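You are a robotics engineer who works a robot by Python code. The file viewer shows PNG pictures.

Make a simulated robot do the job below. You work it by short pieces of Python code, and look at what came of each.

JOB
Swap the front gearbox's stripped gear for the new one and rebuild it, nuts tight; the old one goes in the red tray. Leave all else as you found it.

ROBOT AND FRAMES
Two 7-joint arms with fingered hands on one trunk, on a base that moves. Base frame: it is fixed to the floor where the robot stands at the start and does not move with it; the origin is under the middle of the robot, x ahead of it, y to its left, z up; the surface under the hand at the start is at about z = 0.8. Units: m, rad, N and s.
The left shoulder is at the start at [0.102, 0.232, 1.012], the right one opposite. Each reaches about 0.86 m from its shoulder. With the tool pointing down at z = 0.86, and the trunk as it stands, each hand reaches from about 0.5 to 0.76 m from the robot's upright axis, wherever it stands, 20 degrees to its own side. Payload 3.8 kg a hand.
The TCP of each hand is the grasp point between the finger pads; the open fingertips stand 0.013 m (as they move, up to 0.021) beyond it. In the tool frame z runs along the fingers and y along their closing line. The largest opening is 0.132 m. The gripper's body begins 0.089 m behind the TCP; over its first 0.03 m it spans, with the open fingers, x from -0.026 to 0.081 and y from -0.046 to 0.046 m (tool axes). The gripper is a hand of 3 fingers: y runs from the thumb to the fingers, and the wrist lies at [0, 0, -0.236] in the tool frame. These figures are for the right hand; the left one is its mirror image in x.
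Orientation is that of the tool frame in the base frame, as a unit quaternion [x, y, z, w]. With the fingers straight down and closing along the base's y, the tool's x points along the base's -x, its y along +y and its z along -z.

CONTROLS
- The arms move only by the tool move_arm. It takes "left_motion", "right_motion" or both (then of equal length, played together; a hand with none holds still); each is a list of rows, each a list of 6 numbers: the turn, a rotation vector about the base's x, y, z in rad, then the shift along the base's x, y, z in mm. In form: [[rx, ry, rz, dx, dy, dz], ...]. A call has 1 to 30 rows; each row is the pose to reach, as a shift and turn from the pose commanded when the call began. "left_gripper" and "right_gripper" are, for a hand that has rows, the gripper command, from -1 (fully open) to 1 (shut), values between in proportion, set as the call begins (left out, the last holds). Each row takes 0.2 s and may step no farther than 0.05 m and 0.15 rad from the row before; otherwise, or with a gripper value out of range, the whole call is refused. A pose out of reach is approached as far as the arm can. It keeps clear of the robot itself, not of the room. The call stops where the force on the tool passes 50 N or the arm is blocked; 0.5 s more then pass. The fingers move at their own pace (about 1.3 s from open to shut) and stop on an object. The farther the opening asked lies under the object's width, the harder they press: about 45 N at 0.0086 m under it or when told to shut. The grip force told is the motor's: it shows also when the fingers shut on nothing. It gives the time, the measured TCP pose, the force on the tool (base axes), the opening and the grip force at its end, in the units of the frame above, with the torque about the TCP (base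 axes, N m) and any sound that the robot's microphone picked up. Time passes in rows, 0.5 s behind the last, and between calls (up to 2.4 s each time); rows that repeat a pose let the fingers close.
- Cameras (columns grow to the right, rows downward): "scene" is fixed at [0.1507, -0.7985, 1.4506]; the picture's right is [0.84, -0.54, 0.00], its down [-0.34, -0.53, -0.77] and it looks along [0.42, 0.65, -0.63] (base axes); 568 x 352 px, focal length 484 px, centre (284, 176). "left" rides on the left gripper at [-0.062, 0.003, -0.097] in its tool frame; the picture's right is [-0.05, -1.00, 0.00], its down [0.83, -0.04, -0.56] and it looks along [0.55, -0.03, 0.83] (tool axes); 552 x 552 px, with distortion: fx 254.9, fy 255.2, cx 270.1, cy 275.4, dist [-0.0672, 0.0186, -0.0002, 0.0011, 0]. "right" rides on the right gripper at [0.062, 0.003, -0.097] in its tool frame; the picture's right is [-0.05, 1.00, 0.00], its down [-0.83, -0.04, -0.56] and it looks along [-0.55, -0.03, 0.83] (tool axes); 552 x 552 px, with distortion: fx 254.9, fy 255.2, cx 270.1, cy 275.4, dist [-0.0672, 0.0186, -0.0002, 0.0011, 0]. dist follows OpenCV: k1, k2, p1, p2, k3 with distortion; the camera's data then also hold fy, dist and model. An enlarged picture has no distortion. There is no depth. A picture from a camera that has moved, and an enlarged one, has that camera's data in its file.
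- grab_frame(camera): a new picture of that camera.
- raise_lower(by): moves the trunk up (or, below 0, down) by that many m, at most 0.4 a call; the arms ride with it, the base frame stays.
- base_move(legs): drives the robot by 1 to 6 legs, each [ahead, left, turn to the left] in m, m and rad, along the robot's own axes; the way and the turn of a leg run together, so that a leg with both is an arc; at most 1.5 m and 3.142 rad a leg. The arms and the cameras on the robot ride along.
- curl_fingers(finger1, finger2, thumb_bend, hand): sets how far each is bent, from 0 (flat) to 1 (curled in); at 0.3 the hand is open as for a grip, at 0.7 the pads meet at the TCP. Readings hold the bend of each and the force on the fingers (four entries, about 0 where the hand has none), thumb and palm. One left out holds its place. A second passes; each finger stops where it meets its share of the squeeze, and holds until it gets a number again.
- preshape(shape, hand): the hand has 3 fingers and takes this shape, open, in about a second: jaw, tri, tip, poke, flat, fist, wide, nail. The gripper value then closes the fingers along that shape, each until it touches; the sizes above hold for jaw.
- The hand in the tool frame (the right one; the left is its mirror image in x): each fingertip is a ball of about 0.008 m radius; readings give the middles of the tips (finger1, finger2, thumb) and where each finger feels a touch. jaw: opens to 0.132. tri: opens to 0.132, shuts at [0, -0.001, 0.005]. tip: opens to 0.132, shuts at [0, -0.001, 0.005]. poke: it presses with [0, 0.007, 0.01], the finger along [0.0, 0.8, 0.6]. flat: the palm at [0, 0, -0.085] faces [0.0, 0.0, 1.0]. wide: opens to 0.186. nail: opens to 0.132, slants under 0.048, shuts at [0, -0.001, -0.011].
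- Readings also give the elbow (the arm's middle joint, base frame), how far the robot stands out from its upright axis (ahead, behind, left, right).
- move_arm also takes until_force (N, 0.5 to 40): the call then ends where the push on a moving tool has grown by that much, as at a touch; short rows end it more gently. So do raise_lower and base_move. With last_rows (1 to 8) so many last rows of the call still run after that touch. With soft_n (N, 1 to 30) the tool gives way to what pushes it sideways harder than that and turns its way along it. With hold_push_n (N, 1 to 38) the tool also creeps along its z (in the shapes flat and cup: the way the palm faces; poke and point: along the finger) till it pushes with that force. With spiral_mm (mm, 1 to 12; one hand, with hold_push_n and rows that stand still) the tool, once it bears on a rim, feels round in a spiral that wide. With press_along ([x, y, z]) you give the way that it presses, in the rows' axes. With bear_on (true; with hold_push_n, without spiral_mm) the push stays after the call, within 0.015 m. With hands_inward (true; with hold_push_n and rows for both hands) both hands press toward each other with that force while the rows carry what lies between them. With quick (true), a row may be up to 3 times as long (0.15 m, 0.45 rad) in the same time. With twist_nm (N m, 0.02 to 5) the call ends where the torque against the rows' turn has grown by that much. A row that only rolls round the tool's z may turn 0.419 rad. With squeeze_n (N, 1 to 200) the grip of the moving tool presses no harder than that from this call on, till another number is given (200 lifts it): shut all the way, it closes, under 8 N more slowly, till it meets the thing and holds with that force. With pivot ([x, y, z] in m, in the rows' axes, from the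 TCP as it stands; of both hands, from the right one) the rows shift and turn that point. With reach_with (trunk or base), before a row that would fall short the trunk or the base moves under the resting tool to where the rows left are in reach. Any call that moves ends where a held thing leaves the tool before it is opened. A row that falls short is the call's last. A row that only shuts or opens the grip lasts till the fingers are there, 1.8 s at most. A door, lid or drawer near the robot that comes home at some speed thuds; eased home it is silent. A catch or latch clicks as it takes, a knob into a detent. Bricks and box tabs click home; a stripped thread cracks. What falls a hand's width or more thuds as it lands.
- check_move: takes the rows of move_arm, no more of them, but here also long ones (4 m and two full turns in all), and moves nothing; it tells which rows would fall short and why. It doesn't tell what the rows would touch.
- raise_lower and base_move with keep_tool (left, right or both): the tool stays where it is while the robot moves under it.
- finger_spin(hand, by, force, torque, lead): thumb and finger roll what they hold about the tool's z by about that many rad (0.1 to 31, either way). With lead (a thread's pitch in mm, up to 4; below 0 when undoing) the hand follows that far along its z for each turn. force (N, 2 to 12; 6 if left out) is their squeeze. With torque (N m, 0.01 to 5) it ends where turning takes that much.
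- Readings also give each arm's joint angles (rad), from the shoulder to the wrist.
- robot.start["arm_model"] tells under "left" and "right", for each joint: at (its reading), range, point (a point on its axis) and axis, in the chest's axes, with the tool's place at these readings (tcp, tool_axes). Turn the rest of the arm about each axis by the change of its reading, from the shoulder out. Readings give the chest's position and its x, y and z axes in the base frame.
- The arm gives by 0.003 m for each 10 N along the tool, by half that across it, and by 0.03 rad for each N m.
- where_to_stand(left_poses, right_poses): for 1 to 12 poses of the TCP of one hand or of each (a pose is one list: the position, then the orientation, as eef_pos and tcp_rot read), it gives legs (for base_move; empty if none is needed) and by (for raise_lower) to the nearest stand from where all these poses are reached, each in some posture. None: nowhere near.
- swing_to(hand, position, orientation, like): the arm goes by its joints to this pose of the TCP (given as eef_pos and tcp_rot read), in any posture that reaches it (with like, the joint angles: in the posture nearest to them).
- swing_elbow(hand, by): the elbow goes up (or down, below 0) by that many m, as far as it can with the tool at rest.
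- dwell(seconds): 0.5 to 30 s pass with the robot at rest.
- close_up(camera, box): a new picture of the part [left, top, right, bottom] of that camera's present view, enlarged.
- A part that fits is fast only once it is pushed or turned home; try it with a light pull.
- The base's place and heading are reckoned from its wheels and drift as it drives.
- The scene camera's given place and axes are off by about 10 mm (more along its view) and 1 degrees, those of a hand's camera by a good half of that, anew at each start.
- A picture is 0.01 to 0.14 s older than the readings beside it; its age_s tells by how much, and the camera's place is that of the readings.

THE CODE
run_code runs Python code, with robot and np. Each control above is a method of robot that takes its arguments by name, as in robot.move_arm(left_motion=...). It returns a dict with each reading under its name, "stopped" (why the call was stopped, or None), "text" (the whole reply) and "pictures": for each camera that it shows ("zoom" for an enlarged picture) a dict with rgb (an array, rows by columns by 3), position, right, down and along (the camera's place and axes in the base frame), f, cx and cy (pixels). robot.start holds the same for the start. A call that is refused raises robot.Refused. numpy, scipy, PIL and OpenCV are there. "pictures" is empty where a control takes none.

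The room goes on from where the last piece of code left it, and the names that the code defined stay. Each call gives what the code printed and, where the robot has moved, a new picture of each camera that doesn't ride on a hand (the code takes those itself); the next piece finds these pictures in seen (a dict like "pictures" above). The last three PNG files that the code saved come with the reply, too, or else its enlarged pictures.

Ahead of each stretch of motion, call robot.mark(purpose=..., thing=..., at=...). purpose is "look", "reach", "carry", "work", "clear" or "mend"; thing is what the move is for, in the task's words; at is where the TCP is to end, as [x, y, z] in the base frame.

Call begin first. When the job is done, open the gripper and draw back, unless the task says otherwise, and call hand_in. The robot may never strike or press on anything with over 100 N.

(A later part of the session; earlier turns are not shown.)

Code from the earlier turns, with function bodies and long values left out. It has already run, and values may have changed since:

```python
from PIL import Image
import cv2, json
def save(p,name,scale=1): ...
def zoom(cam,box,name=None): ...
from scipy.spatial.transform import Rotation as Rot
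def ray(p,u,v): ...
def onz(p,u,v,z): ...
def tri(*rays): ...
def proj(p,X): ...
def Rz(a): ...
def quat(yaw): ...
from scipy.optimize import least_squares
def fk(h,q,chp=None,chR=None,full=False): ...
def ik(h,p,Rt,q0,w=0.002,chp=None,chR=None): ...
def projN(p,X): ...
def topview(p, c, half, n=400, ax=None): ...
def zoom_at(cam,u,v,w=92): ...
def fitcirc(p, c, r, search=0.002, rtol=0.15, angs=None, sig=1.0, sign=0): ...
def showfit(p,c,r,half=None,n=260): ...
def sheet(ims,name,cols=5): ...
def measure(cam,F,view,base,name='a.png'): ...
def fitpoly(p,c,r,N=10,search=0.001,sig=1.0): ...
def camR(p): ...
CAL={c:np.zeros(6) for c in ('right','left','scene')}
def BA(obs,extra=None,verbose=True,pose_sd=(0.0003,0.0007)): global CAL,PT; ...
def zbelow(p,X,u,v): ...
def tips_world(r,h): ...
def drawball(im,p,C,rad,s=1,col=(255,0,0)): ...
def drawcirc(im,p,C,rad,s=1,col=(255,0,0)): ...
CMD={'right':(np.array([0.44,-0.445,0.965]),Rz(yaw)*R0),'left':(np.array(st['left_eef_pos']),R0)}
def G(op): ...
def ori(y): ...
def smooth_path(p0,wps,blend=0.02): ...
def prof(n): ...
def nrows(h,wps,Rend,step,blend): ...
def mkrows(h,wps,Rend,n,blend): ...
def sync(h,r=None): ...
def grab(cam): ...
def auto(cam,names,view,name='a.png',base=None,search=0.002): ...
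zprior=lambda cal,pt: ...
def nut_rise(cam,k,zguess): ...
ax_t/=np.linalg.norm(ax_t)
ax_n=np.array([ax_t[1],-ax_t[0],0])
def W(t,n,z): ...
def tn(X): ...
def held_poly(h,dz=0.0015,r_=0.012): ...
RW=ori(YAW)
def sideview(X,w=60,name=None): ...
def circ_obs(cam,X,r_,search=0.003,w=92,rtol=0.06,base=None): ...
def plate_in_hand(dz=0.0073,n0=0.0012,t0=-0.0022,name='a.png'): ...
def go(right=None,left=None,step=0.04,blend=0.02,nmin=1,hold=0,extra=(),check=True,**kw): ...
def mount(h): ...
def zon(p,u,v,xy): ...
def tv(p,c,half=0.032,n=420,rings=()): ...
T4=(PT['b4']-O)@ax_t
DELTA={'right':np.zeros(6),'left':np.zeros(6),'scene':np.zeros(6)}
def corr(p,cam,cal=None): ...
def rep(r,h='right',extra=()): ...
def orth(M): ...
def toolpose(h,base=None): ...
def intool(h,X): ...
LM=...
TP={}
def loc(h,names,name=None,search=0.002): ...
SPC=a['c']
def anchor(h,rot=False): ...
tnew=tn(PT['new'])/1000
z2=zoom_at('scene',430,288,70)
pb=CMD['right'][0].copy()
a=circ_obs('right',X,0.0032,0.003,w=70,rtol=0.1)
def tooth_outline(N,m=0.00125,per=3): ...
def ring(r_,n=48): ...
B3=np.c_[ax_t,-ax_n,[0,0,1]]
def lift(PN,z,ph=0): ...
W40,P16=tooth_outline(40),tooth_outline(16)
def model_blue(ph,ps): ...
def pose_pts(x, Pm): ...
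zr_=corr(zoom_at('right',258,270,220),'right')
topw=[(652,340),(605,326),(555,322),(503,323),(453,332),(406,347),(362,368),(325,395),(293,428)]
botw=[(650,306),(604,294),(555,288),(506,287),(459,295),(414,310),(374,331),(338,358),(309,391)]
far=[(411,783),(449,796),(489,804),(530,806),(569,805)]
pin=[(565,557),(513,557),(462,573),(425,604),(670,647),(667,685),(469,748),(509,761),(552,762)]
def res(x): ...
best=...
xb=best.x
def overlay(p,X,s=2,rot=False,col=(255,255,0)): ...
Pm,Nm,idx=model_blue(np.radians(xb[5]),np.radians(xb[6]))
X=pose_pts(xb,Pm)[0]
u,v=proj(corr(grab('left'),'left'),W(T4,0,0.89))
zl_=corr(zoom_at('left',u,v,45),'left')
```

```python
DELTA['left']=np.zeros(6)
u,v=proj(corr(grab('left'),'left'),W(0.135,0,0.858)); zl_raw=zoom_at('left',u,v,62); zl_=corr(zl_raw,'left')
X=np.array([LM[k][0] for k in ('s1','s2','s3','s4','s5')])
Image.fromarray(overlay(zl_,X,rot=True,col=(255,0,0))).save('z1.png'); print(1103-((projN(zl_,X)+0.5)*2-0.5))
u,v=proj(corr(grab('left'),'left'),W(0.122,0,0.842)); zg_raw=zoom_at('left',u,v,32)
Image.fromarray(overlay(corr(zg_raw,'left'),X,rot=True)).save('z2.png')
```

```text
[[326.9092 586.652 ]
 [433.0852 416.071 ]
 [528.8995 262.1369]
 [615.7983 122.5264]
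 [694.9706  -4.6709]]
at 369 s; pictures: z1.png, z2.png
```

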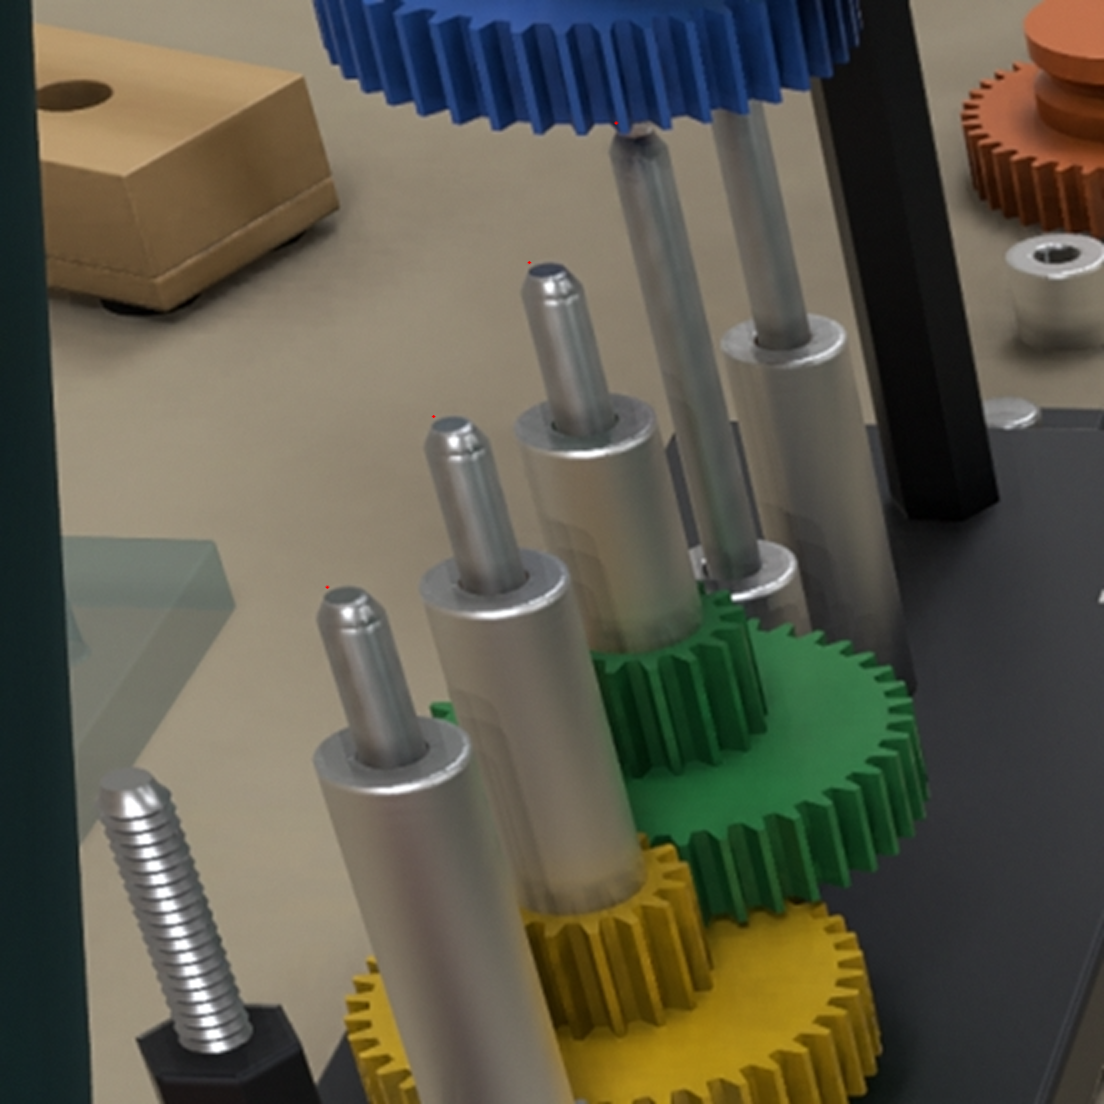

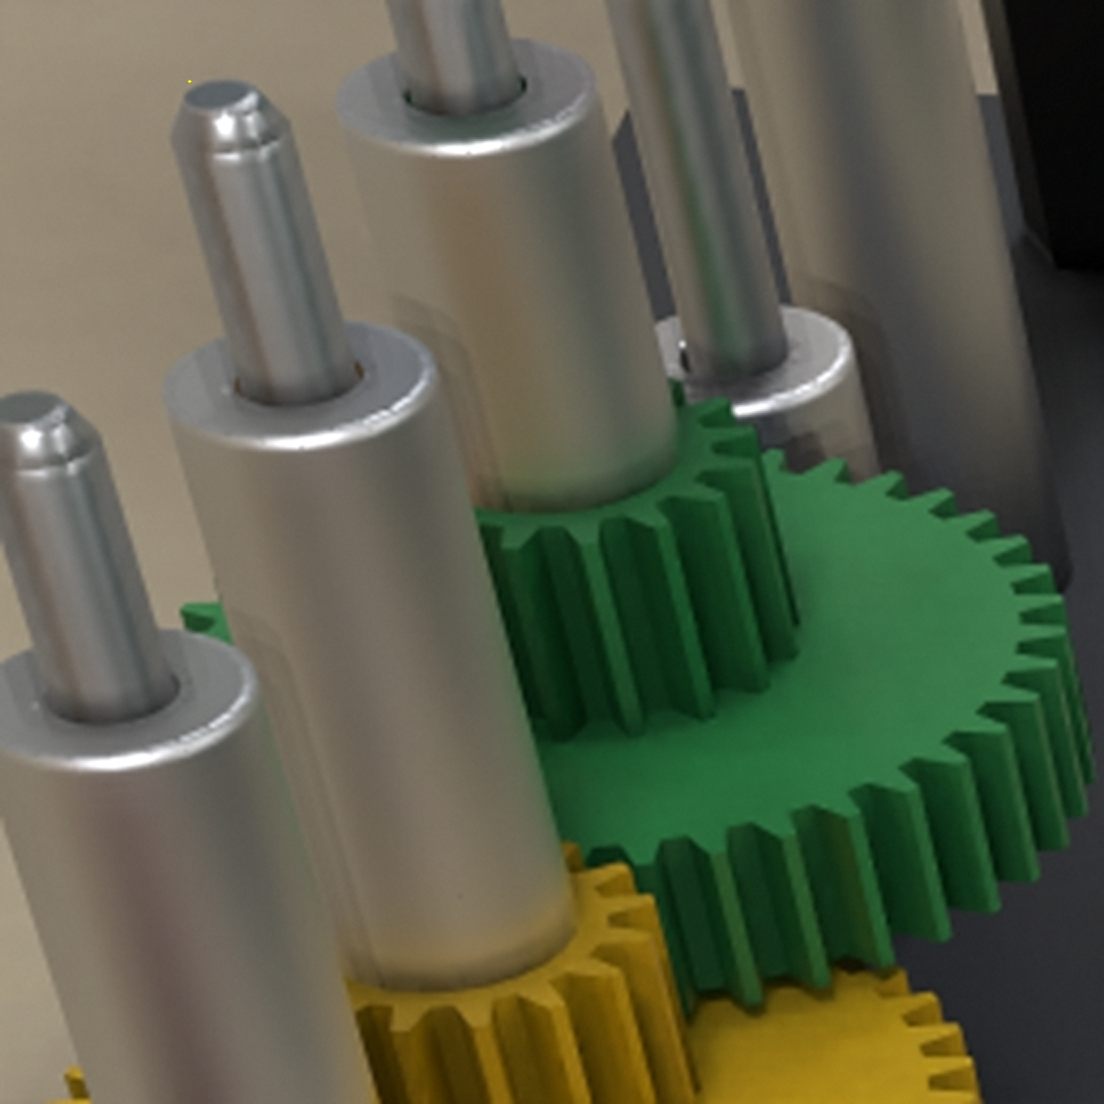

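```python
def unrot(q): return (1103-np.array(q,float)+0.5)/2-0.5
picks={'s1':(346,596),'s2':(451,425),'s3':(547,270),'s4':(634,129),'studM':(131,779)}
def resL(x):
    q=corr(zl_raw,'left',{'left':CAL['left']+x}); return np.r_[np.ravel([(projN(q,LM[k][0])[0]-unrot(uv))/q['f']*0.45/0.00015 for k,uv in picks.items()]),x[:3]/0.0007,x[3:]/0.002]
s=least_squares(resL,np.zeros(6),x_scale=1e-3); DELTA['left']=s.x; print(s.x*1000,np.round(s.fun,1)); LEFTFIX=corr(zl_raw,'left')
zg=corr(zg_raw,'left'); gp=[(513,546),(591,541),(661,523),(719,496),(752,464),(752,431),(724,402)]
def resG(x):
    a=np.radians(x[3])+np.arange(16)*2*np.pi/16; uv=projN(zg,pose_pts([x[0],x[1],x[2],0,0],np.c_[0.01125*np.cos(a),0.01125*np.sin(a),0*a])[0]); r=[]
    for q in gp: d=uv-unrot(q); r+=list(d[np.argmin((d**2).sum(1))])
    return np.r_[r,(x[0]-122)/0.3,x[1]/0.3]
sg=min((least_squares(resG,[122,0,845.5,ph]) for ph in np.arange(0,22.5,3)),key=lambda s:s.cost); print(sg.x,sg.x[3]%22.5,np.sqrt((sg.fun**2).mean()))
gph=sg.x[3]%22.5
# green teeth near 180 deg (facing shaft 4): offset a (deg, ccw); arc position along +y(-n) = -a*r
def wrap(a,p): return (a+p/2)%p-p/2
ag=wrap(gph-180,22.5); ygt=-np.radians(ag)*10; ygap=wrap(ygt+3.927/2,3.927)
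want=np.degrees(ygap/25); print('green tooth at y',ygt,'gap at',ygap,'wanted blue phase',want,'now',wrap(xb[5],9),'turn by',wrap(want-xb[5],9))
X=pose_pts([*sg.x[:3],0,0],lift(P16,0,np.radians(gph))[0])[0]
Image.fromarray(overlay(zg,X,rot=True)).save('z2.png')
u,v=proj(corr(grab('left'),'left'),W(T4,0,0.89)); zl_=corr(zoom_at('left',u,v,45),'left'); Image.fromarray(overlay(zl_,pose_pts(xb,Pm)[0],rot=True)).save('z1.png')
```

```text
[ 0.8042  0.4463 -0.6187  0.6338  1.9848  0.2864] [-0.7  0.4 -0.9  0.4 -0.1 -0.1  0.6 -0.8  1.2  0.   1.1  0.6 -0.9  0.3  1.   0.1]
[121.9894   0.2762 847.5223   0.7389] 0.7389230278895168 1.2930281889946356
green tooth at y -0.12896639755477884 gap at 1.834533602445221 wanted blue phase 4.204441311801681 now 1.9301210278994576 turn by 2.274320283902223
at 369 s; pictures: z2.png, z1.png
```

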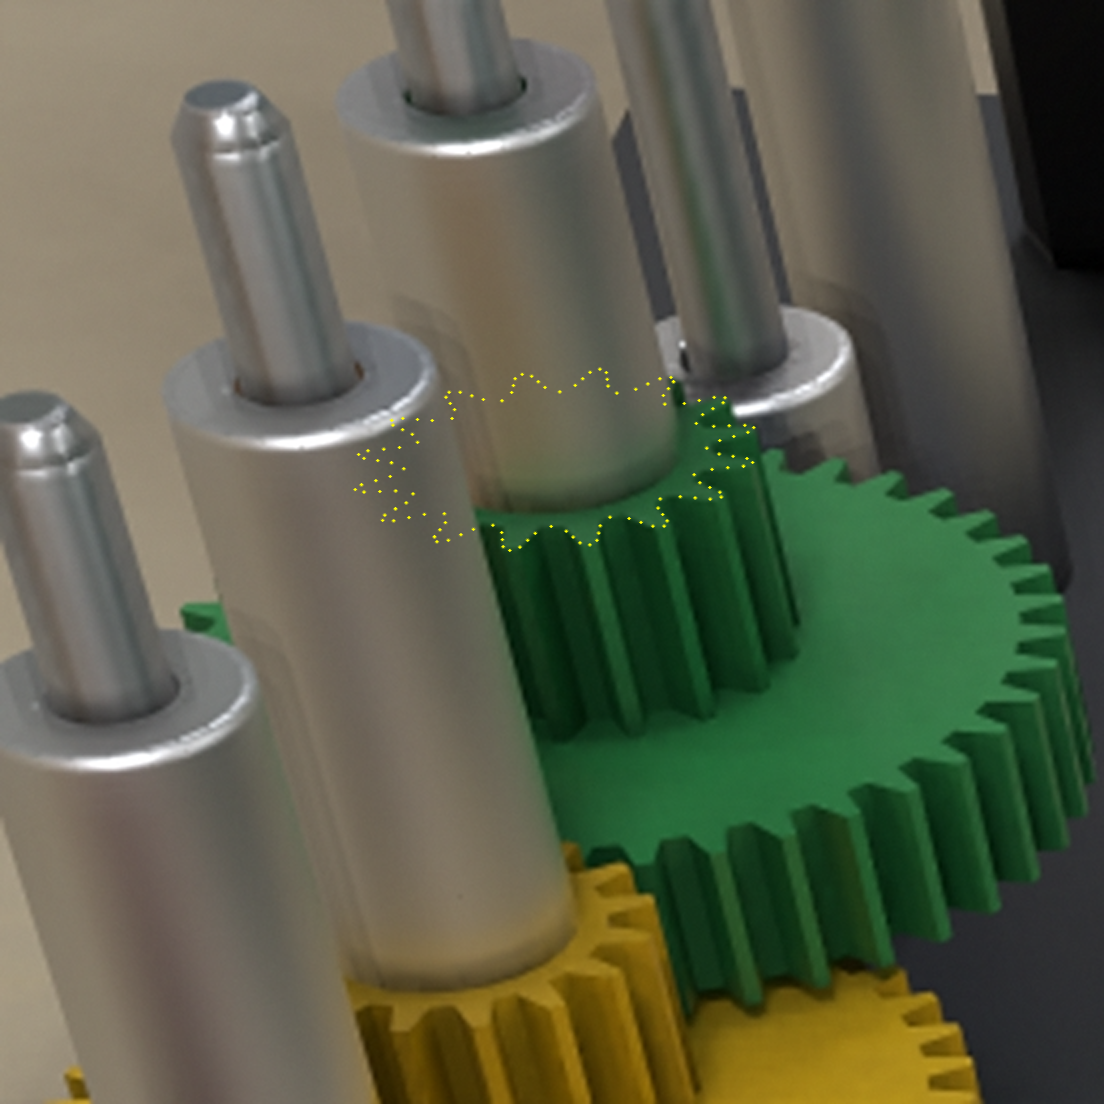

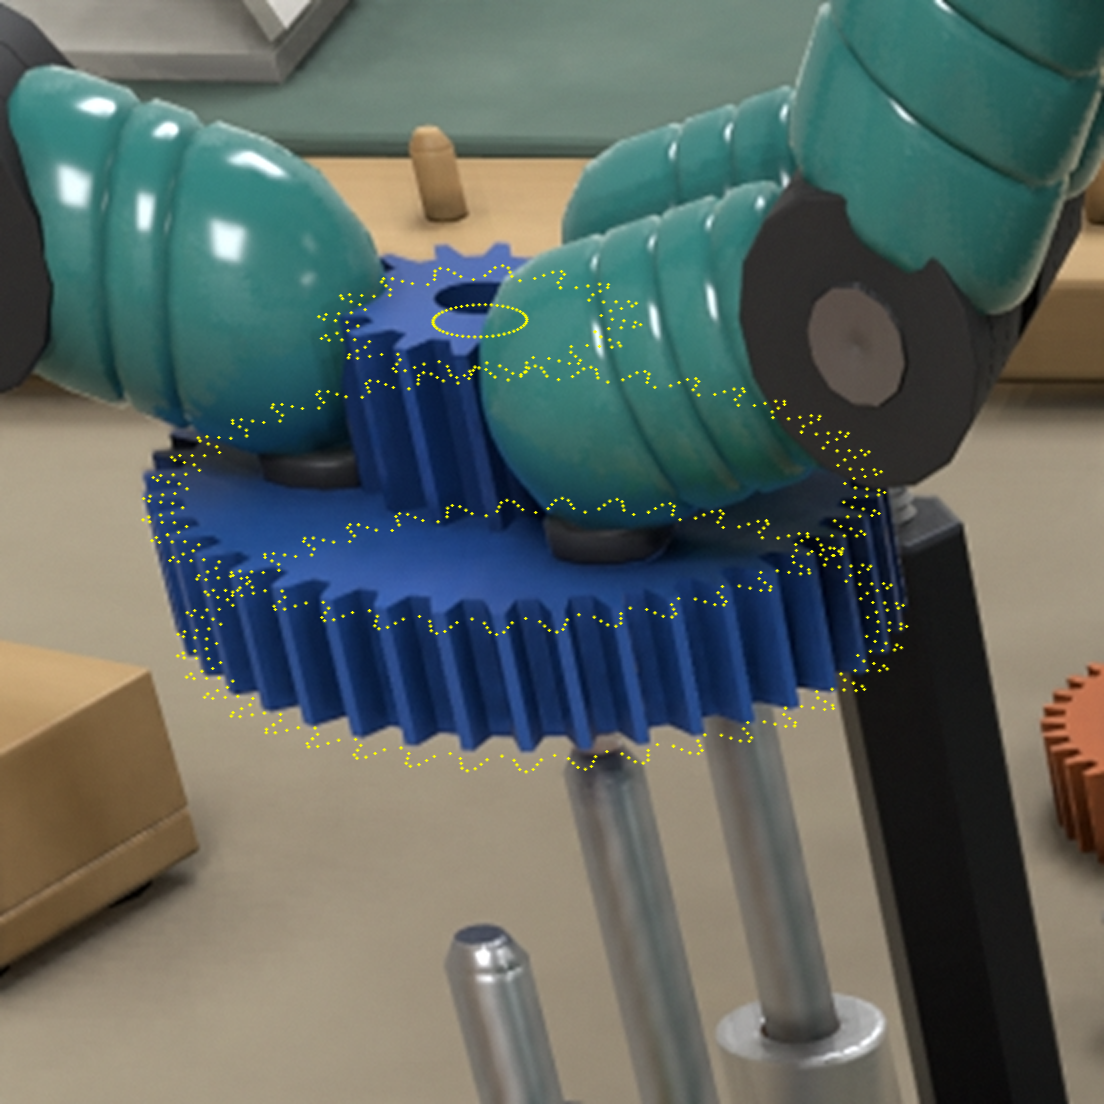

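```python
lb=[(527,749),(585,747),(471,748),(415,744),(641,740),(364,735),(312,723)]
def res2(x):
    r=[]; Rw,Rp,hw,ht=x[7]/1000,x[8]/1000,x[9]/1000,x[10]/1000
    for cam,pts,z_,rad,N,ph in ((zr_,topw+far,hw,Rw,40,x[5]),(zr_,botw,0,Rw,40,x[5]),(zr_,pin,ht,Rp,16,x[6]),(zl_,lb,0,Rw,40,x[5])):
        a=np.radians(ph)+np.arange(N)*2*np.pi/N; uv=projN(cam,pose_pts(x,np.c_[rad*np.cos(a),rad*np.sin(a),np.full(N,z_)])[0])
        for q in pts:
            d=uv-((np.array(q)/2-0.25) if cam is zr_ else unrot(q)); r+=list(d[np.argmin((d**2).sum(1))])
    C=pose_pts(x,np.array([[0,0,ht]]))[0]
    r+=list(3*(projN(zr_,C)[0]-(np.array([539,664])/2-0.25)))+list(projN(zl_,C)[0]-unrot((481,297)))
    return np.array(r)
s=least_squares(res2,np.r_[xb[0]-1,xb[1],xb[2]+1.5,xb[3:],25.9,11,8,18],loss='soft_l1'); xb2=s.x; print(xb2,np.sqrt((s.fun**2).mean()))
Cb=pose_pts(xb2,np.zeros((1,3)))[0][0]; print('bottom centre in tool',intool('right',Cb))
```

```text
[ 88.808    1.0743 887.0157  -1.887   -0.4619   2.1456   6.3994  25.891   10.8671   7.8772  18.3199] 0.8891022451362885
bottom centre in tool [-0.17 -0.77  4.59]
at 369 s; pictures: none, as the robot has not moved
```

```python
def place(h,obj_tool,target,dR=None):
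    dR=dR or Rot.identity(); anchor(h); Rn=dR*TP[h][1]
    return dict(p=[np.array(target)-Rn.apply(np.array(obj_tool)/1000)],R=dR*CMD[h][1])
def tabrot(a,b,c): return Rot.from_rotvec(B3@np.radians([a,b,c]))
GB=intool('right',Cb); GR_tool=TP['right'][1].inv()*Rot.from_matrix(pose_pts(xb2,np.zeros((1,3)))[1])*Rz(np.radians(xb2[5]))
def objstate(h,obj_tool,Rtool=None):
    X=TP[h][0]+TP[h][1].apply(np.array(obj_tool)/1000); s='obj '+str(tn(X))
    if Rtool is not None: s+=' tilt/phase '+str(np.round(np.degrees((Rot.from_matrix(B3).inv()*TP[h][1]*Rtool).as_rotvec()),2))
    print(s); return X
r=go(right=place('right',GB,W(0.087,0,0.8815),tabrot(1.89,0.46,2.05)),nmin=3,check=False)
loc('right',['s2','s1','studD','s5']); objstate('right',GB,GR_tool)
sheet([sideview(W(T4,0,0.885),55),zoom_at('right',258,270,220)['rgb']],'b.png',2)
```

```text
t 369.5 stopped: None
  right tn [ 85.47  -0.67 885.8 ] ypr [72.76  0.48  2.06] F [-0.3, -0.5, -0.7] M [-0.01, 0.02, 0.02] open 0.0095 grip 5.2 ff [2.6, 3.1, 0.1, 0.0, 5.6, 0.0] j123 [2.011, 1.642, -1.203]
right loc: tool tn [ 85.38  -0.69 886.12] ypr [72.65  0.49  2.1 ] cmd [ 86.85  -0.6  886.12] delta [-0.3  0.5 -0.4 -0.8 -1.1  1. ] res {'s2': 0.24, 's1': 0.11, 'studD': 0.04, 's5': 0.03}
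obj [ 85.53  -0.1  881.5 ] tilt/phase [ 0.08 -0.11  4.29]
at 369 s; pictures: scene, b.png
```

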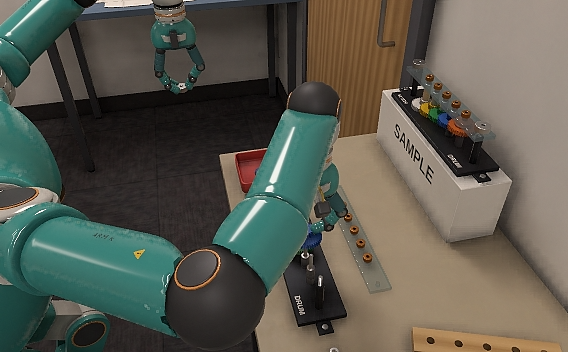

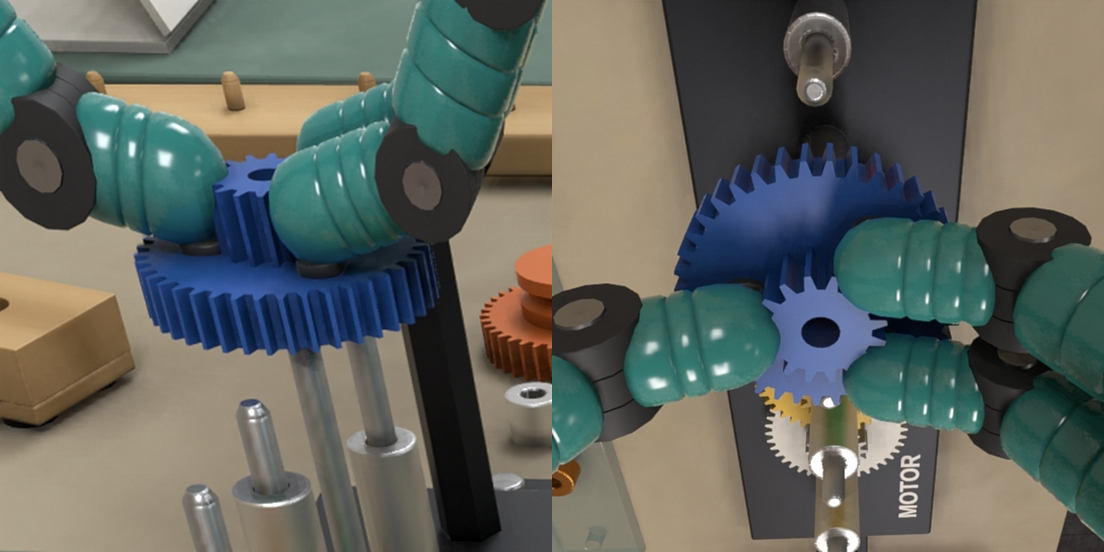

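```python
sp=place('right',GB,W(0.0868,0,0.8805)); p1=sp['p'][0]
r=go(right=dict(p=[p1,p1-[0,0,0.026]]),step=0.003,blend=0.001,until_force=3,check=False,extra=('touch',))
loc('right',['s3','s2','s1','studM','s5']); objstate('right',GB,GR_tool)
sheet([sideview(W(T4+0.015,0,0.858),45),zoom_at('right',258,270,220)['rgb']],'b.png',2)
```

```text
t 372.3 stopped: None
  right tn [ 87.67   0.14 859.  ] ypr [72.76  0.48  2.06] F [0.3, 0.7, -0.3] M [0.01, 0.03, 0.01] open 0.0092 grip 4.7 ff [1.6, 2.3, 0.0, 0.0, 3.9, 0.0] j123 [1.958, 1.641, -1.216]
     touch [[0.006, 0.0058, -0.0069], [-0.0073, 0.0059, -0.0068], [0.0011, -0.0099, -0.0098]]
right loc: tool tn [ 87.04  -1.06 859.49] ypr [72.79  0.51  2.16] cmd [ 86.65  -0.6  859.12] delta [ 0.5  1.3  0.9 -1.6 -0.2  0.9] res {'s3': 0.24, 's2': 0.07, 's1': 0.03, 'studM': 0.05, 's5': 0.13}
obj [ 87.2   -0.47 854.87] tilt/phase [ 0.14 -0.09  4.43]
at 372 s; pictures: scene, b.png
```

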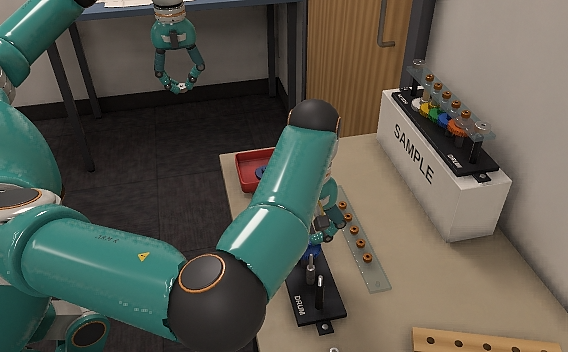

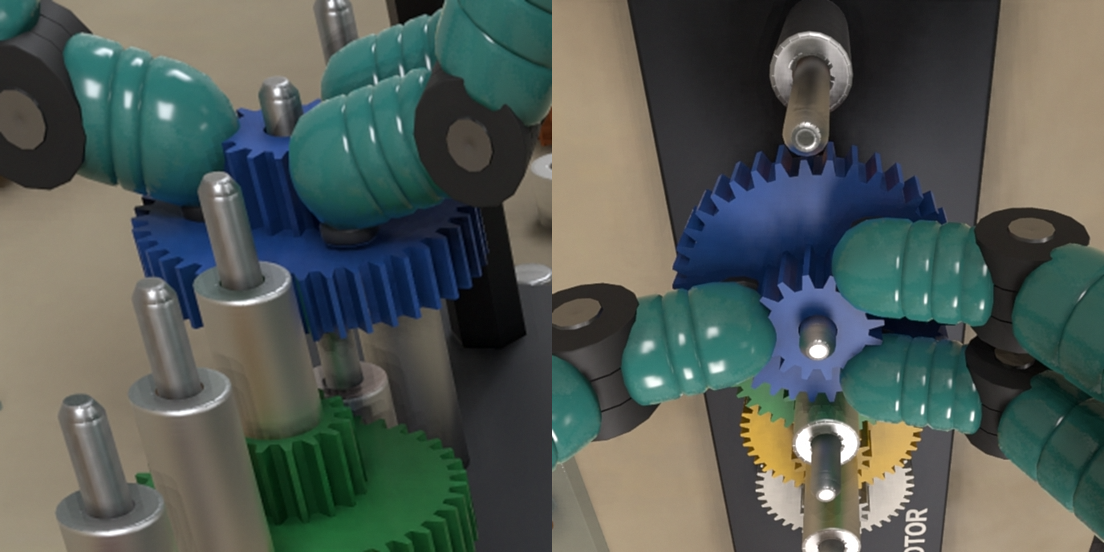

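```python
p1=CMD['right'][0].copy()
r=go(right=dict(p=[p1+0.0003*ax_n-[0,0,0.020]]),step=0.0025,until_force=3,check=False,extra=('touch',))
loc('right',['s4','s3','s2','s1','studM','s5']); objstate('right',GB,GR_tool)
sheet([sideview(W(T4+0.015,0,0.85),45),zoom_at('right',258,270,220)['rgb']],'b.png',2)
```

```text
t 375.0 stopped: stopped in row 11 (right hand): the force on the tool changed by as much as was asked; the commanded pose now lies on the row's line, as far along as the tool got
  right tn [ 87.86   1.56 841.8 ] ypr [72.76  0.43  2.31] F [-1.2, -0.6, 0.9] M [-0.01, 0.0, 0.01] open 0.0096 grip 5.8 ff [2.9, 2.9, 0.1, 0.0, 4.9, 0.1] j123 [1.923, 1.639, -1.227]
     touch [[0.0071, 0.0059, -0.0068], [-0.0068, 0.0059, -0.0072], [-0.0002, -0.0094, -0.011]]
right loc: tool tn [ 87.12  -0.84 843.35] ypr [72.77  0.5   2.18] cmd [ 87.86   1.56 841.8 ] delta [-0.5  0.8 -0.  -1.1 -0.1 -0.5] res {'s4': 0.03, 's3': 0.1, 's2': 0.33, 's1': 0.08, 'studM': 0.05, 's5': 0.05}
obj [ 87.28  -0.25 838.73] tilt/phase [ 0.16 -0.09  4.4 ]
at 375 s; pictures: scene, b.png
```

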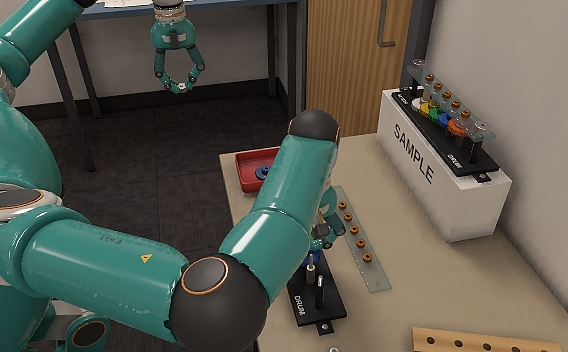

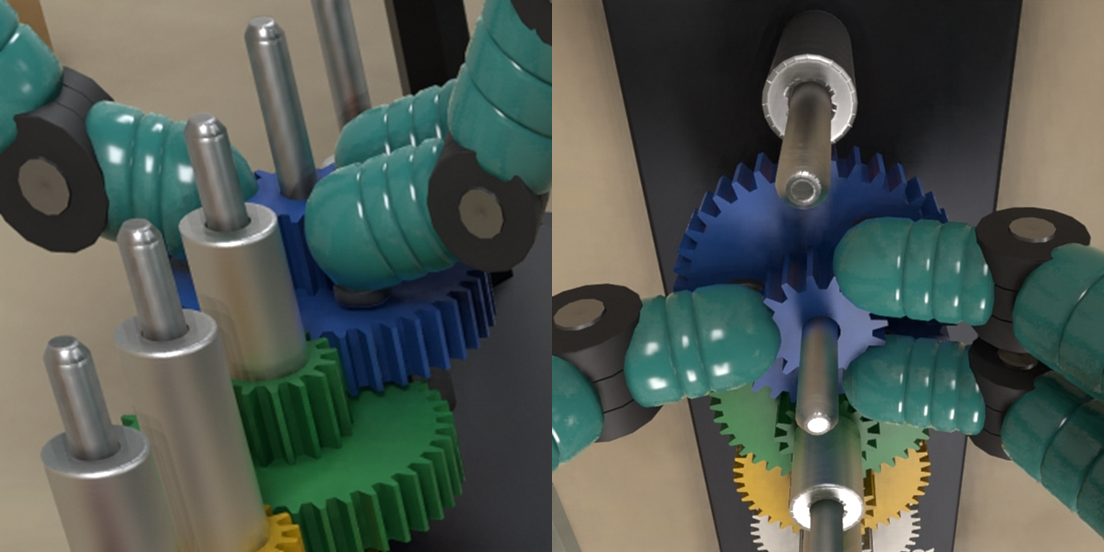

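```python
anchor('right'); p1=CMD['right'][0].copy()
robot.mark(purpose='clear',thing='new blue gear',at=list(p1+[0,0,0.06]))
r=go(right=dict(p=[p1+[0,0,0.001]],op=0.027),check=False,hold=1)
ts=tn(SPC)/1000
gS2=W(ts[0],ts[1]+0.002,0.798)
robot.mark(purpose='reach',thing='spacer of the blue gear',at=list(gS2))
r=go(right=dict(p=[p1+[0,0,0.064],W(ts[0],ts[1]+0.002,0.905),W(ts[0],ts[1]+0.002,0.818)],R=RW),blend=0.025,step=0.035,extra=('fingertips',))
loc('right',['scrD','h1'])
a=circ_obs('right',W(ts[0],ts[1],0.811),0.0033,0.003,w=70,rtol=0.1); print('spacer',tn(a['c']),a['r'],intool('right',a['c'])); SPC=a['c']
sheet([sideview(W(T4,0,0.85),45),grab('right')['rgb']],'b.png',2)
```

```text
t 375.8 stopped: None
  right tn [ 87.51   1.79 843.3 ] ypr [72.76  0.57  2.13] F [0.3, 0.4, -0.7] M [-0.02, 0.01, 0.0] open 0.0152 grip 0.2 ff [0.1, 0.1, 0.1, 0.1, 0.0, 0.0] j123 [1.925, 1.637, -1.225]
t 378.7 stopped: None
  right tn [-78.78   3.93 815.3 ] ypr [70.37  0.28  0.2 ] F [-0.9, -0.3, -0.2] M [-0.03, -0.01, 0.02] open 0.0256 grip 0.0 ff [0.0, 0.1, 0.1, 0.1, 0.0, 0.0] j123 [1.714, 2.018, -1.286]
     fingertips [[0.0117, 0.0212, -0.0097], [-0.0123, 0.021, -0.0107], [-0.0003, -0.0221, -0.0112]]
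right loc: tool tn [-80.42   3.17 815.85] ypr [70.52  0.27  0.16] cmd [-80.75   3.06 818.  ] delta [-0.7 -0.3  0.1  0.4 -0.7  0.2] res {'scrD': 0.02}
spacer [-80.68   1.07 811.  ] 0.003229811947180395 [0.24 2.08 4.86]
at 379 s; pictures: scene, b.png
```

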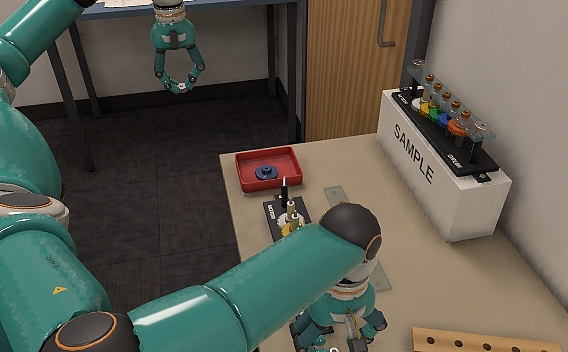

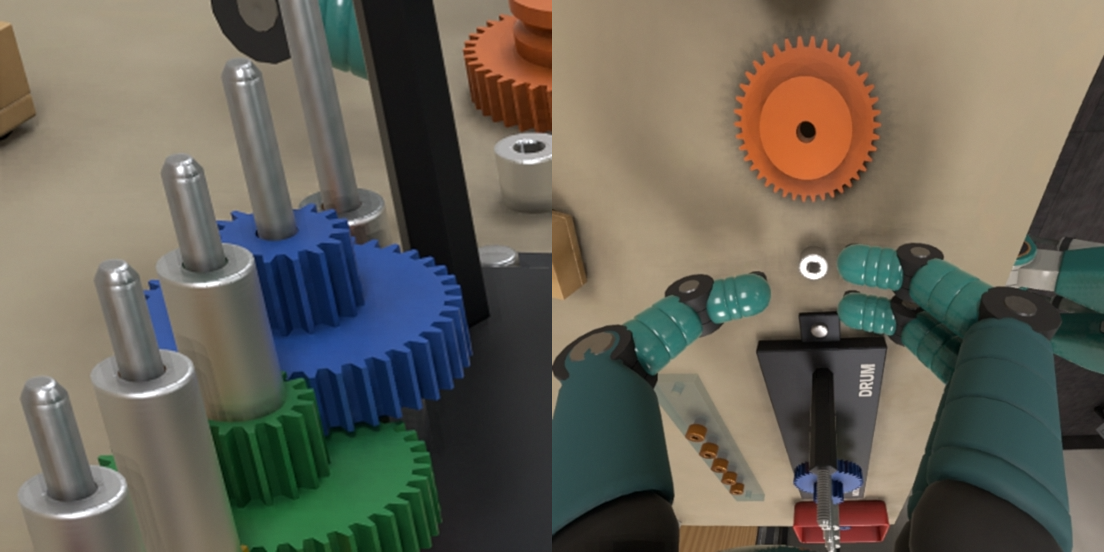

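```python
anchor('right'); ts=tn(SPC)/1000
r=go(right=dict(p=[W(ts[0],ts[1]+0.0022,0.803)],op=0.021),step=0.008,check=False)
r=go(right=dict(p=[W(ts[0],ts[1]+0.0022,0.794)]),step=0.003,until_force=2,extra=('touch',),check=False)
pb=CMD['right'][0].copy()
r=go(right=dict(p=[pb],op=0.0),squeeze_n=4,hold_push_n=2,extra=('fingertips','touch'),check=False,hold=2)
loc('right',['scrD'])
a=circ_obs('right',W(ts[0],ts[1],0.811),0.0033,0.003,w=70,rtol=0.1); print('spacer',tn(a['c']),a['r'],intool('right',a['c']))
sheet([sideview(W(-0.08,0,0.81),45),zoom_at('right',258,285,140)['rgb'],a['im']],'b.png',3)
```

```text
t 379.5 stopped: None
  right tn [-80.44   3.14 805.1 ] ypr [70.46  0.28  0.2 ] F [0.5, 0.1, -0.1] M [0.01, 0.01, 0.02] open 0.0222 grip 0.1 ff [0.0, 0.0, 0.0, 0.0, 0.0, 0.1] j123 [1.693, 2.014, -1.302]
t 380.9 stopped: stopped in row 4 (right hand): the force on the tool changed by as much as was asked; the commanded pose now lies on the row's line, as far along as the tool got
  right tn [-79.12   2.99 796.1 ] ypr [70.46  0.28  0.2 ] F [-0.6, 0.8, 0.1] M [0.0, 0.01, 0.02] open 0.021 grip 0.1 ff [0.0, 0.1, 0.0, 0.0, 0.2, 0.0] j123 [1.681, 2.009, -1.309]
     touch None
t 382.2 stopped: None
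  right tn [-80.56   3.4  796.1 ] ypr [70.37  0.28  0.2 ] F [0.7, -0.5, 1.9] M [0.03, 0.02, 0.0] open 0.0044 grip 4.2 ff [2.1, 2.2, 0.0, 0.1, 2.6, 0.0] j123 [1.679, 2.007, -1.309]
     fingertips [[0.0121, 0.0082, -0.0112], [-0.012, 0.0091, -0.0108], [-0.0003, -0.0116, -0.0128]]
     touch [[0.008, 0.0053, -0.0094], [-0.0078, 0.0058, -0.0077], [0.0004, -0.0045, -0.0121]]
right loc: tool tn [-81.15   3.2  796.75] ypr [70.46  0.29  0.12] cmd [-80.56   3.4  796.1 ] delta [ 0.1 -0.4  0.1  0.5  0.1 -0. ] res {'scrD': 0.01}
spacer [-81.67   2.42 811.  ] 0.0032323685694821123 [  0.59   0.82 -14.25]
at 382 s; pictures: scene, b.png
```

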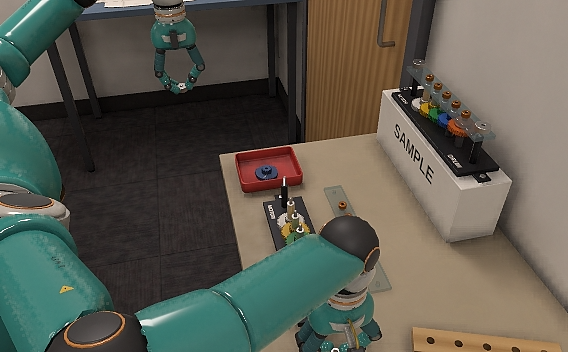

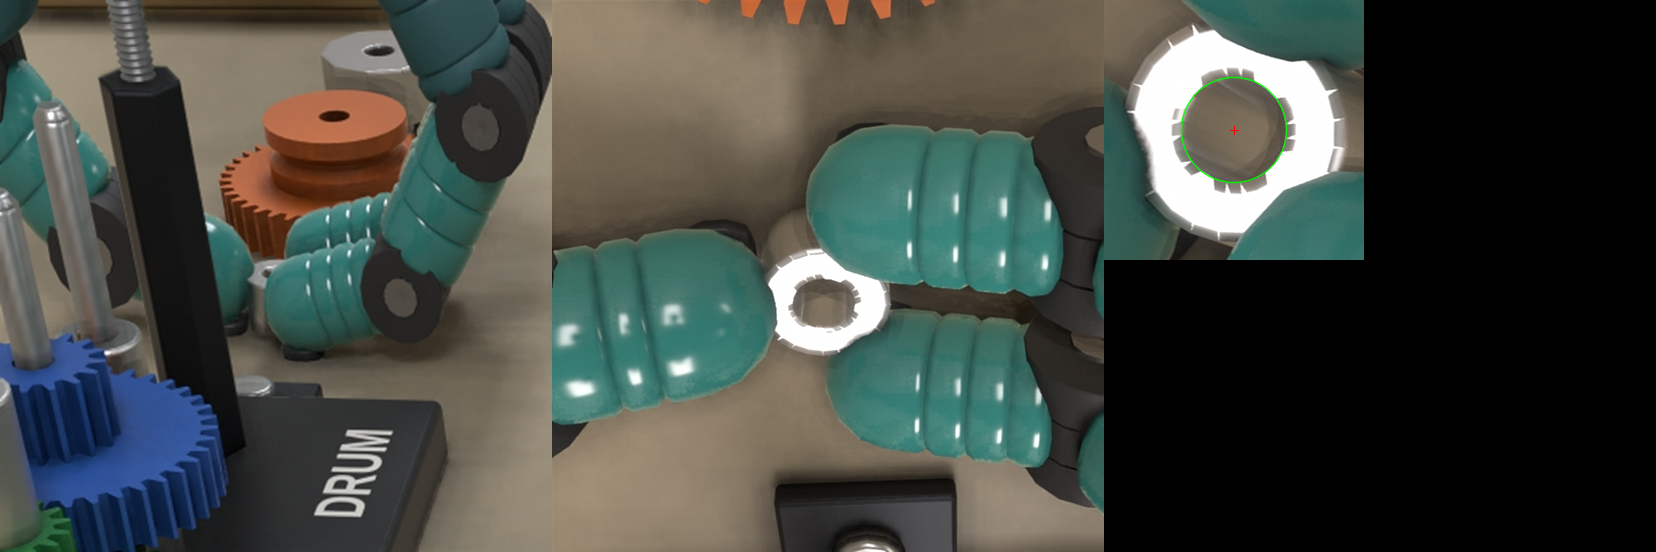

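```python
anchor('right'); pb=CMD['right'][0].copy()
robot.mark(purpose='carry',thing='spacer of the blue gear',at=list(W(T4,0.001,0.853)))
r=go(right=dict(p=[pb+[0,0,0.016]]),step=0.008,extra=('touch',))
r=go(right=dict(p=[pb+[0,0,0.105],W(T4,0.001,0.90),W(T4,0.001,0.881)]),blend=0.025,step=0.035,extra=('fingertips','touch'))
loc('right',['s2','s1','studM','studD','s5'],'a.png')
X=TP['right'][0]+TP['right'][1].apply([0,0.001,-0.0125]); a=circ_obs('right',X,0.0033,0.003,w=70,rtol=0.1); print('spacer bore',tn(a['c']),a['r'],intool('right',a['c']))
sheet([sideview(W(T4,0,0.885),40),zoom_at('right',258,275,140)['rgb'],a['im']],'b.png',3)
```

```text
t 383.1 stopped: None
  right tn [-80.69   3.34 813.4 ] ypr [70.37  0.28  0.2 ] F [0.7, -0.3, 0.0] M [-0.02, 0.0, 0.02] open 0.0038 grip 4.0 ff [1.8, 1.9, 0.0, 0.0, 3.2, 0.0] j123 [1.695, 2.019, -1.278]
     touch [[0.007, 0.0044, -0.011], [-0.006, 0.0052, -0.0107], [0.0004, -0.0054, -0.0123]]
t 385.7 stopped: None
  right tn [ 88.53   2.28 879.9 ] ypr [70.37  0.28  0.2 ] F [0.2, 0.1, -0.2] M [0.0, -0.02, -0.02] open 0.0041 grip 4.6 ff [1.9, 1.9, 0.0, 0.1, 3.1, 0.1] j123 [1.883, 1.637, -1.059]
     fingertips [[0.0121, 0.0082, -0.0112], [-0.0127, 0.0085, -0.0119], [0.0005, -0.012, -0.0116]]
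     touch [[0.0065, 0.0038, -0.0109], [-0.0056, 0.0062, -0.0107], [0.0003, -0.0049, -0.0122]]
right loc: tool tn [ 86.87   1.8  880.87] ypr [70.44  0.28  0.32] cmd [ 86.91   1.   881.  ] delta [ 0.7 -0.3 -0.5 -0.6  0.6 -0.2] res {'s2': 0.23, 's1': 0.09, 'studM': 0.05, 's5': 0.06}
spacer bore [ 87.63   1.14 893.38] 0.003298308442684033 [ -0.69   0.72 -12.5 ]
at 386 s; pictures: scene, a.png, b.png
```

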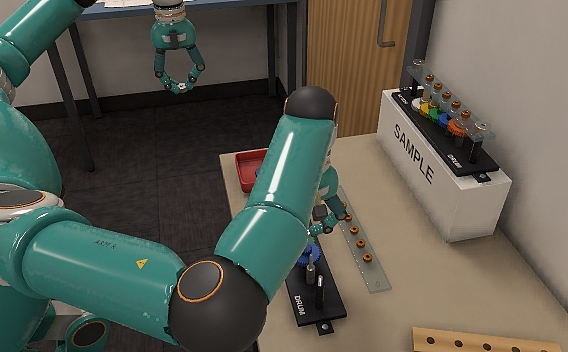

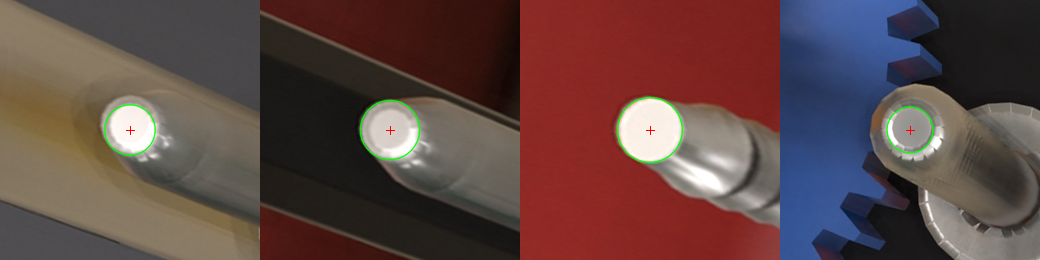

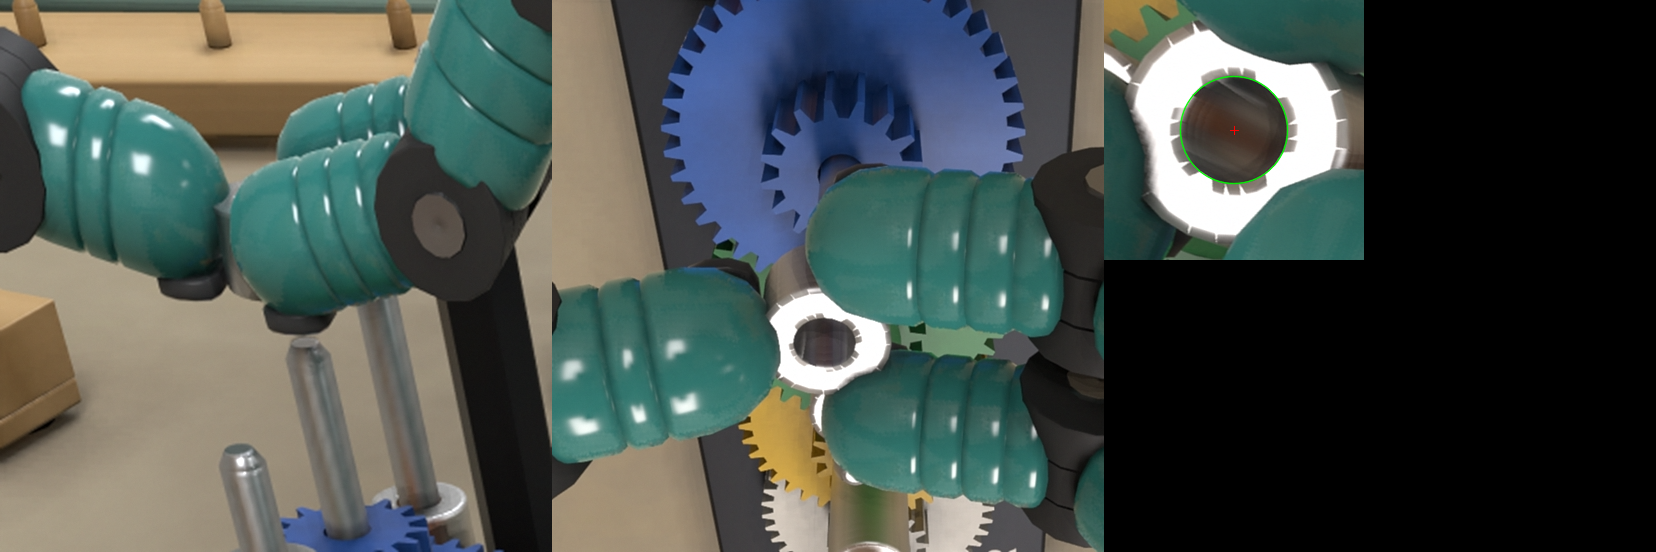

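```python
p0=CMD['right'][0].copy(); p1=p0-0.0003*ax_t-0.0009*ax_n-[0,0,0.003]
r=go(right=dict(p=[p1,p1-[0,0,0.008]]),step=0.002,blend=0.001,until_force=2,check=False,extra=('touch',))
loc('right',['s2','s1','studM','studD','s5'])
X=TP['right'][0]+TP['right'][1].apply([0,0.001,-0.0125]); a=circ_obs('right',X,0.0033,0.003,w=70,rtol=0.1); print('spacer bore',tn(a['c']),a['r'],intool('right',a['c']))
sheet([sideview(W(T4,0,0.875),40),zoom_at('right',258,275,140)['rgb'],a['im']],'b.png',3)
```

```text
t 387.9 stopped: stopped in row 8 (right hand): the force on the tool changed by as much as was asked; the commanded pose now lies on the row's line, as far along as the tool got
  right tn [ 88.7    0.95 870.1 ] ypr [70.37  0.28  0.2 ] F [0.7, -1.6, 0.0] M [0.0, 0.01, 0.02] open 0.0045 grip 3.9 ff [2.2, 1.8, 0.0, 0.1, 3.7, 0.1] j123 [1.862, 1.642, -1.065]
     touch [[0.0075, 0.0046, -0.01], [-0.005, 0.0047, -0.0114], [0.0001, -0.0056, -0.0124]]
right loc: tool tn [ 87.39  -0.1  870.85] ypr [70.43  0.2   0.14] cmd [ 88.7    0.95 870.1 ] delta [-0.3 -0.2 -0.4 -1.4 -0.7  0.8] res {'s2': 0.02, 's1': 0.05, 'studM': 0.06, 's5': 0.01}
spacer bore [ 88.28  -0.69 883.35] 0.003294207078695098 [ -0.85   0.62 -12.5 ]
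at 388 s; pictures: scene, b.png
```

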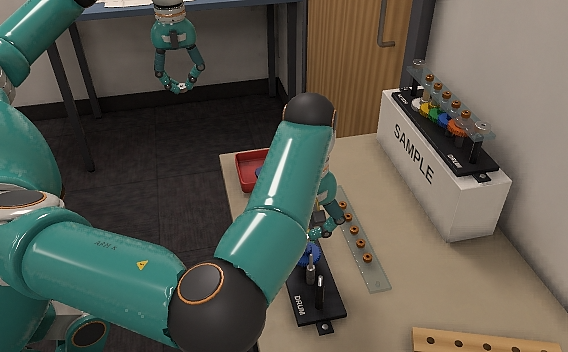

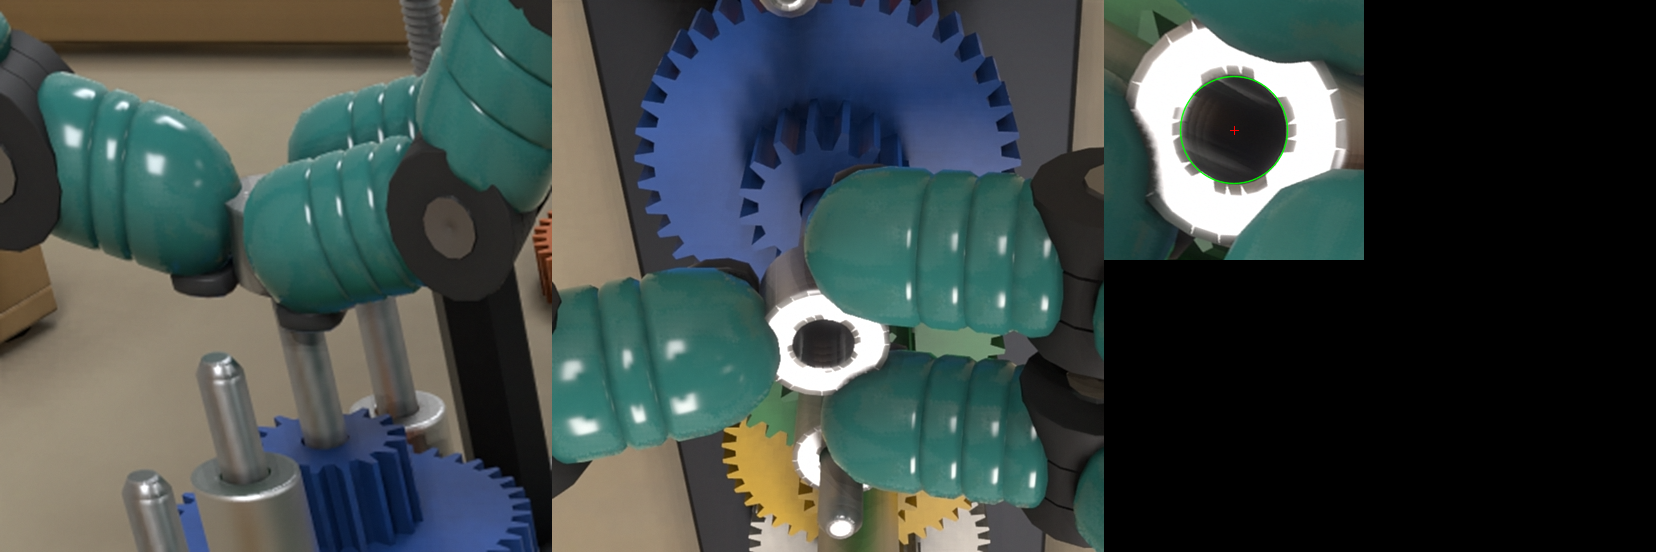

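```python
p0=CMD['right'][0].copy(); p1=p0-0.0007*ax_t+0.0004*ax_n-[0,0,0.002]
r=go(right=dict(p=[p1,p1-[0,0,0.019]]),step=0.003,blend=0.001,until_force=3,check=False,extra=('touch',))
loc('right',['s4','s3','s2','s1','studM','s5'])
sheet([sideview(W(T4,0,0.865),40),zoom_at('right',258,275,140)['rgb']],'b.png',3)
```

```text
t 390.7 stopped: stopped in row 11 (right hand): the force on the tool changed by as much as was asked; the commanded pose now lies on the row's line, as far along as the tool got
  right tn [ 86.84   1.39 851.2 ] ypr [70.37  0.28  0.2 ] F [0.5, 0.1, -0.4] M [0.01, 0.01, 0.01] open 0.0034 grip 3.6 ff [1.6, 2.3, 0.0, 0.1, 3.3, 0.0] j123 [1.824, 1.642, -1.075]
     touch [[0.0057, 0.0039, -0.0104], [-0.0072, 0.0043, -0.0109], [-0.0001, -0.0047, -0.0115]]
right loc: tool tn [ 86.33   0.48 852.59] ypr [70.46  0.26  0.13] cmd [ 86.84   1.39 851.2 ] delta [-0.5  0.1  0.1 -1.3 -0.7  0.7] res {'s4': 0.01, 's3': 0.27, 's2': 0.06, 's1': 0.05, 'studM': 0.05, 's5': 0.08}
at 391 s; pictures: scene, b.png
```

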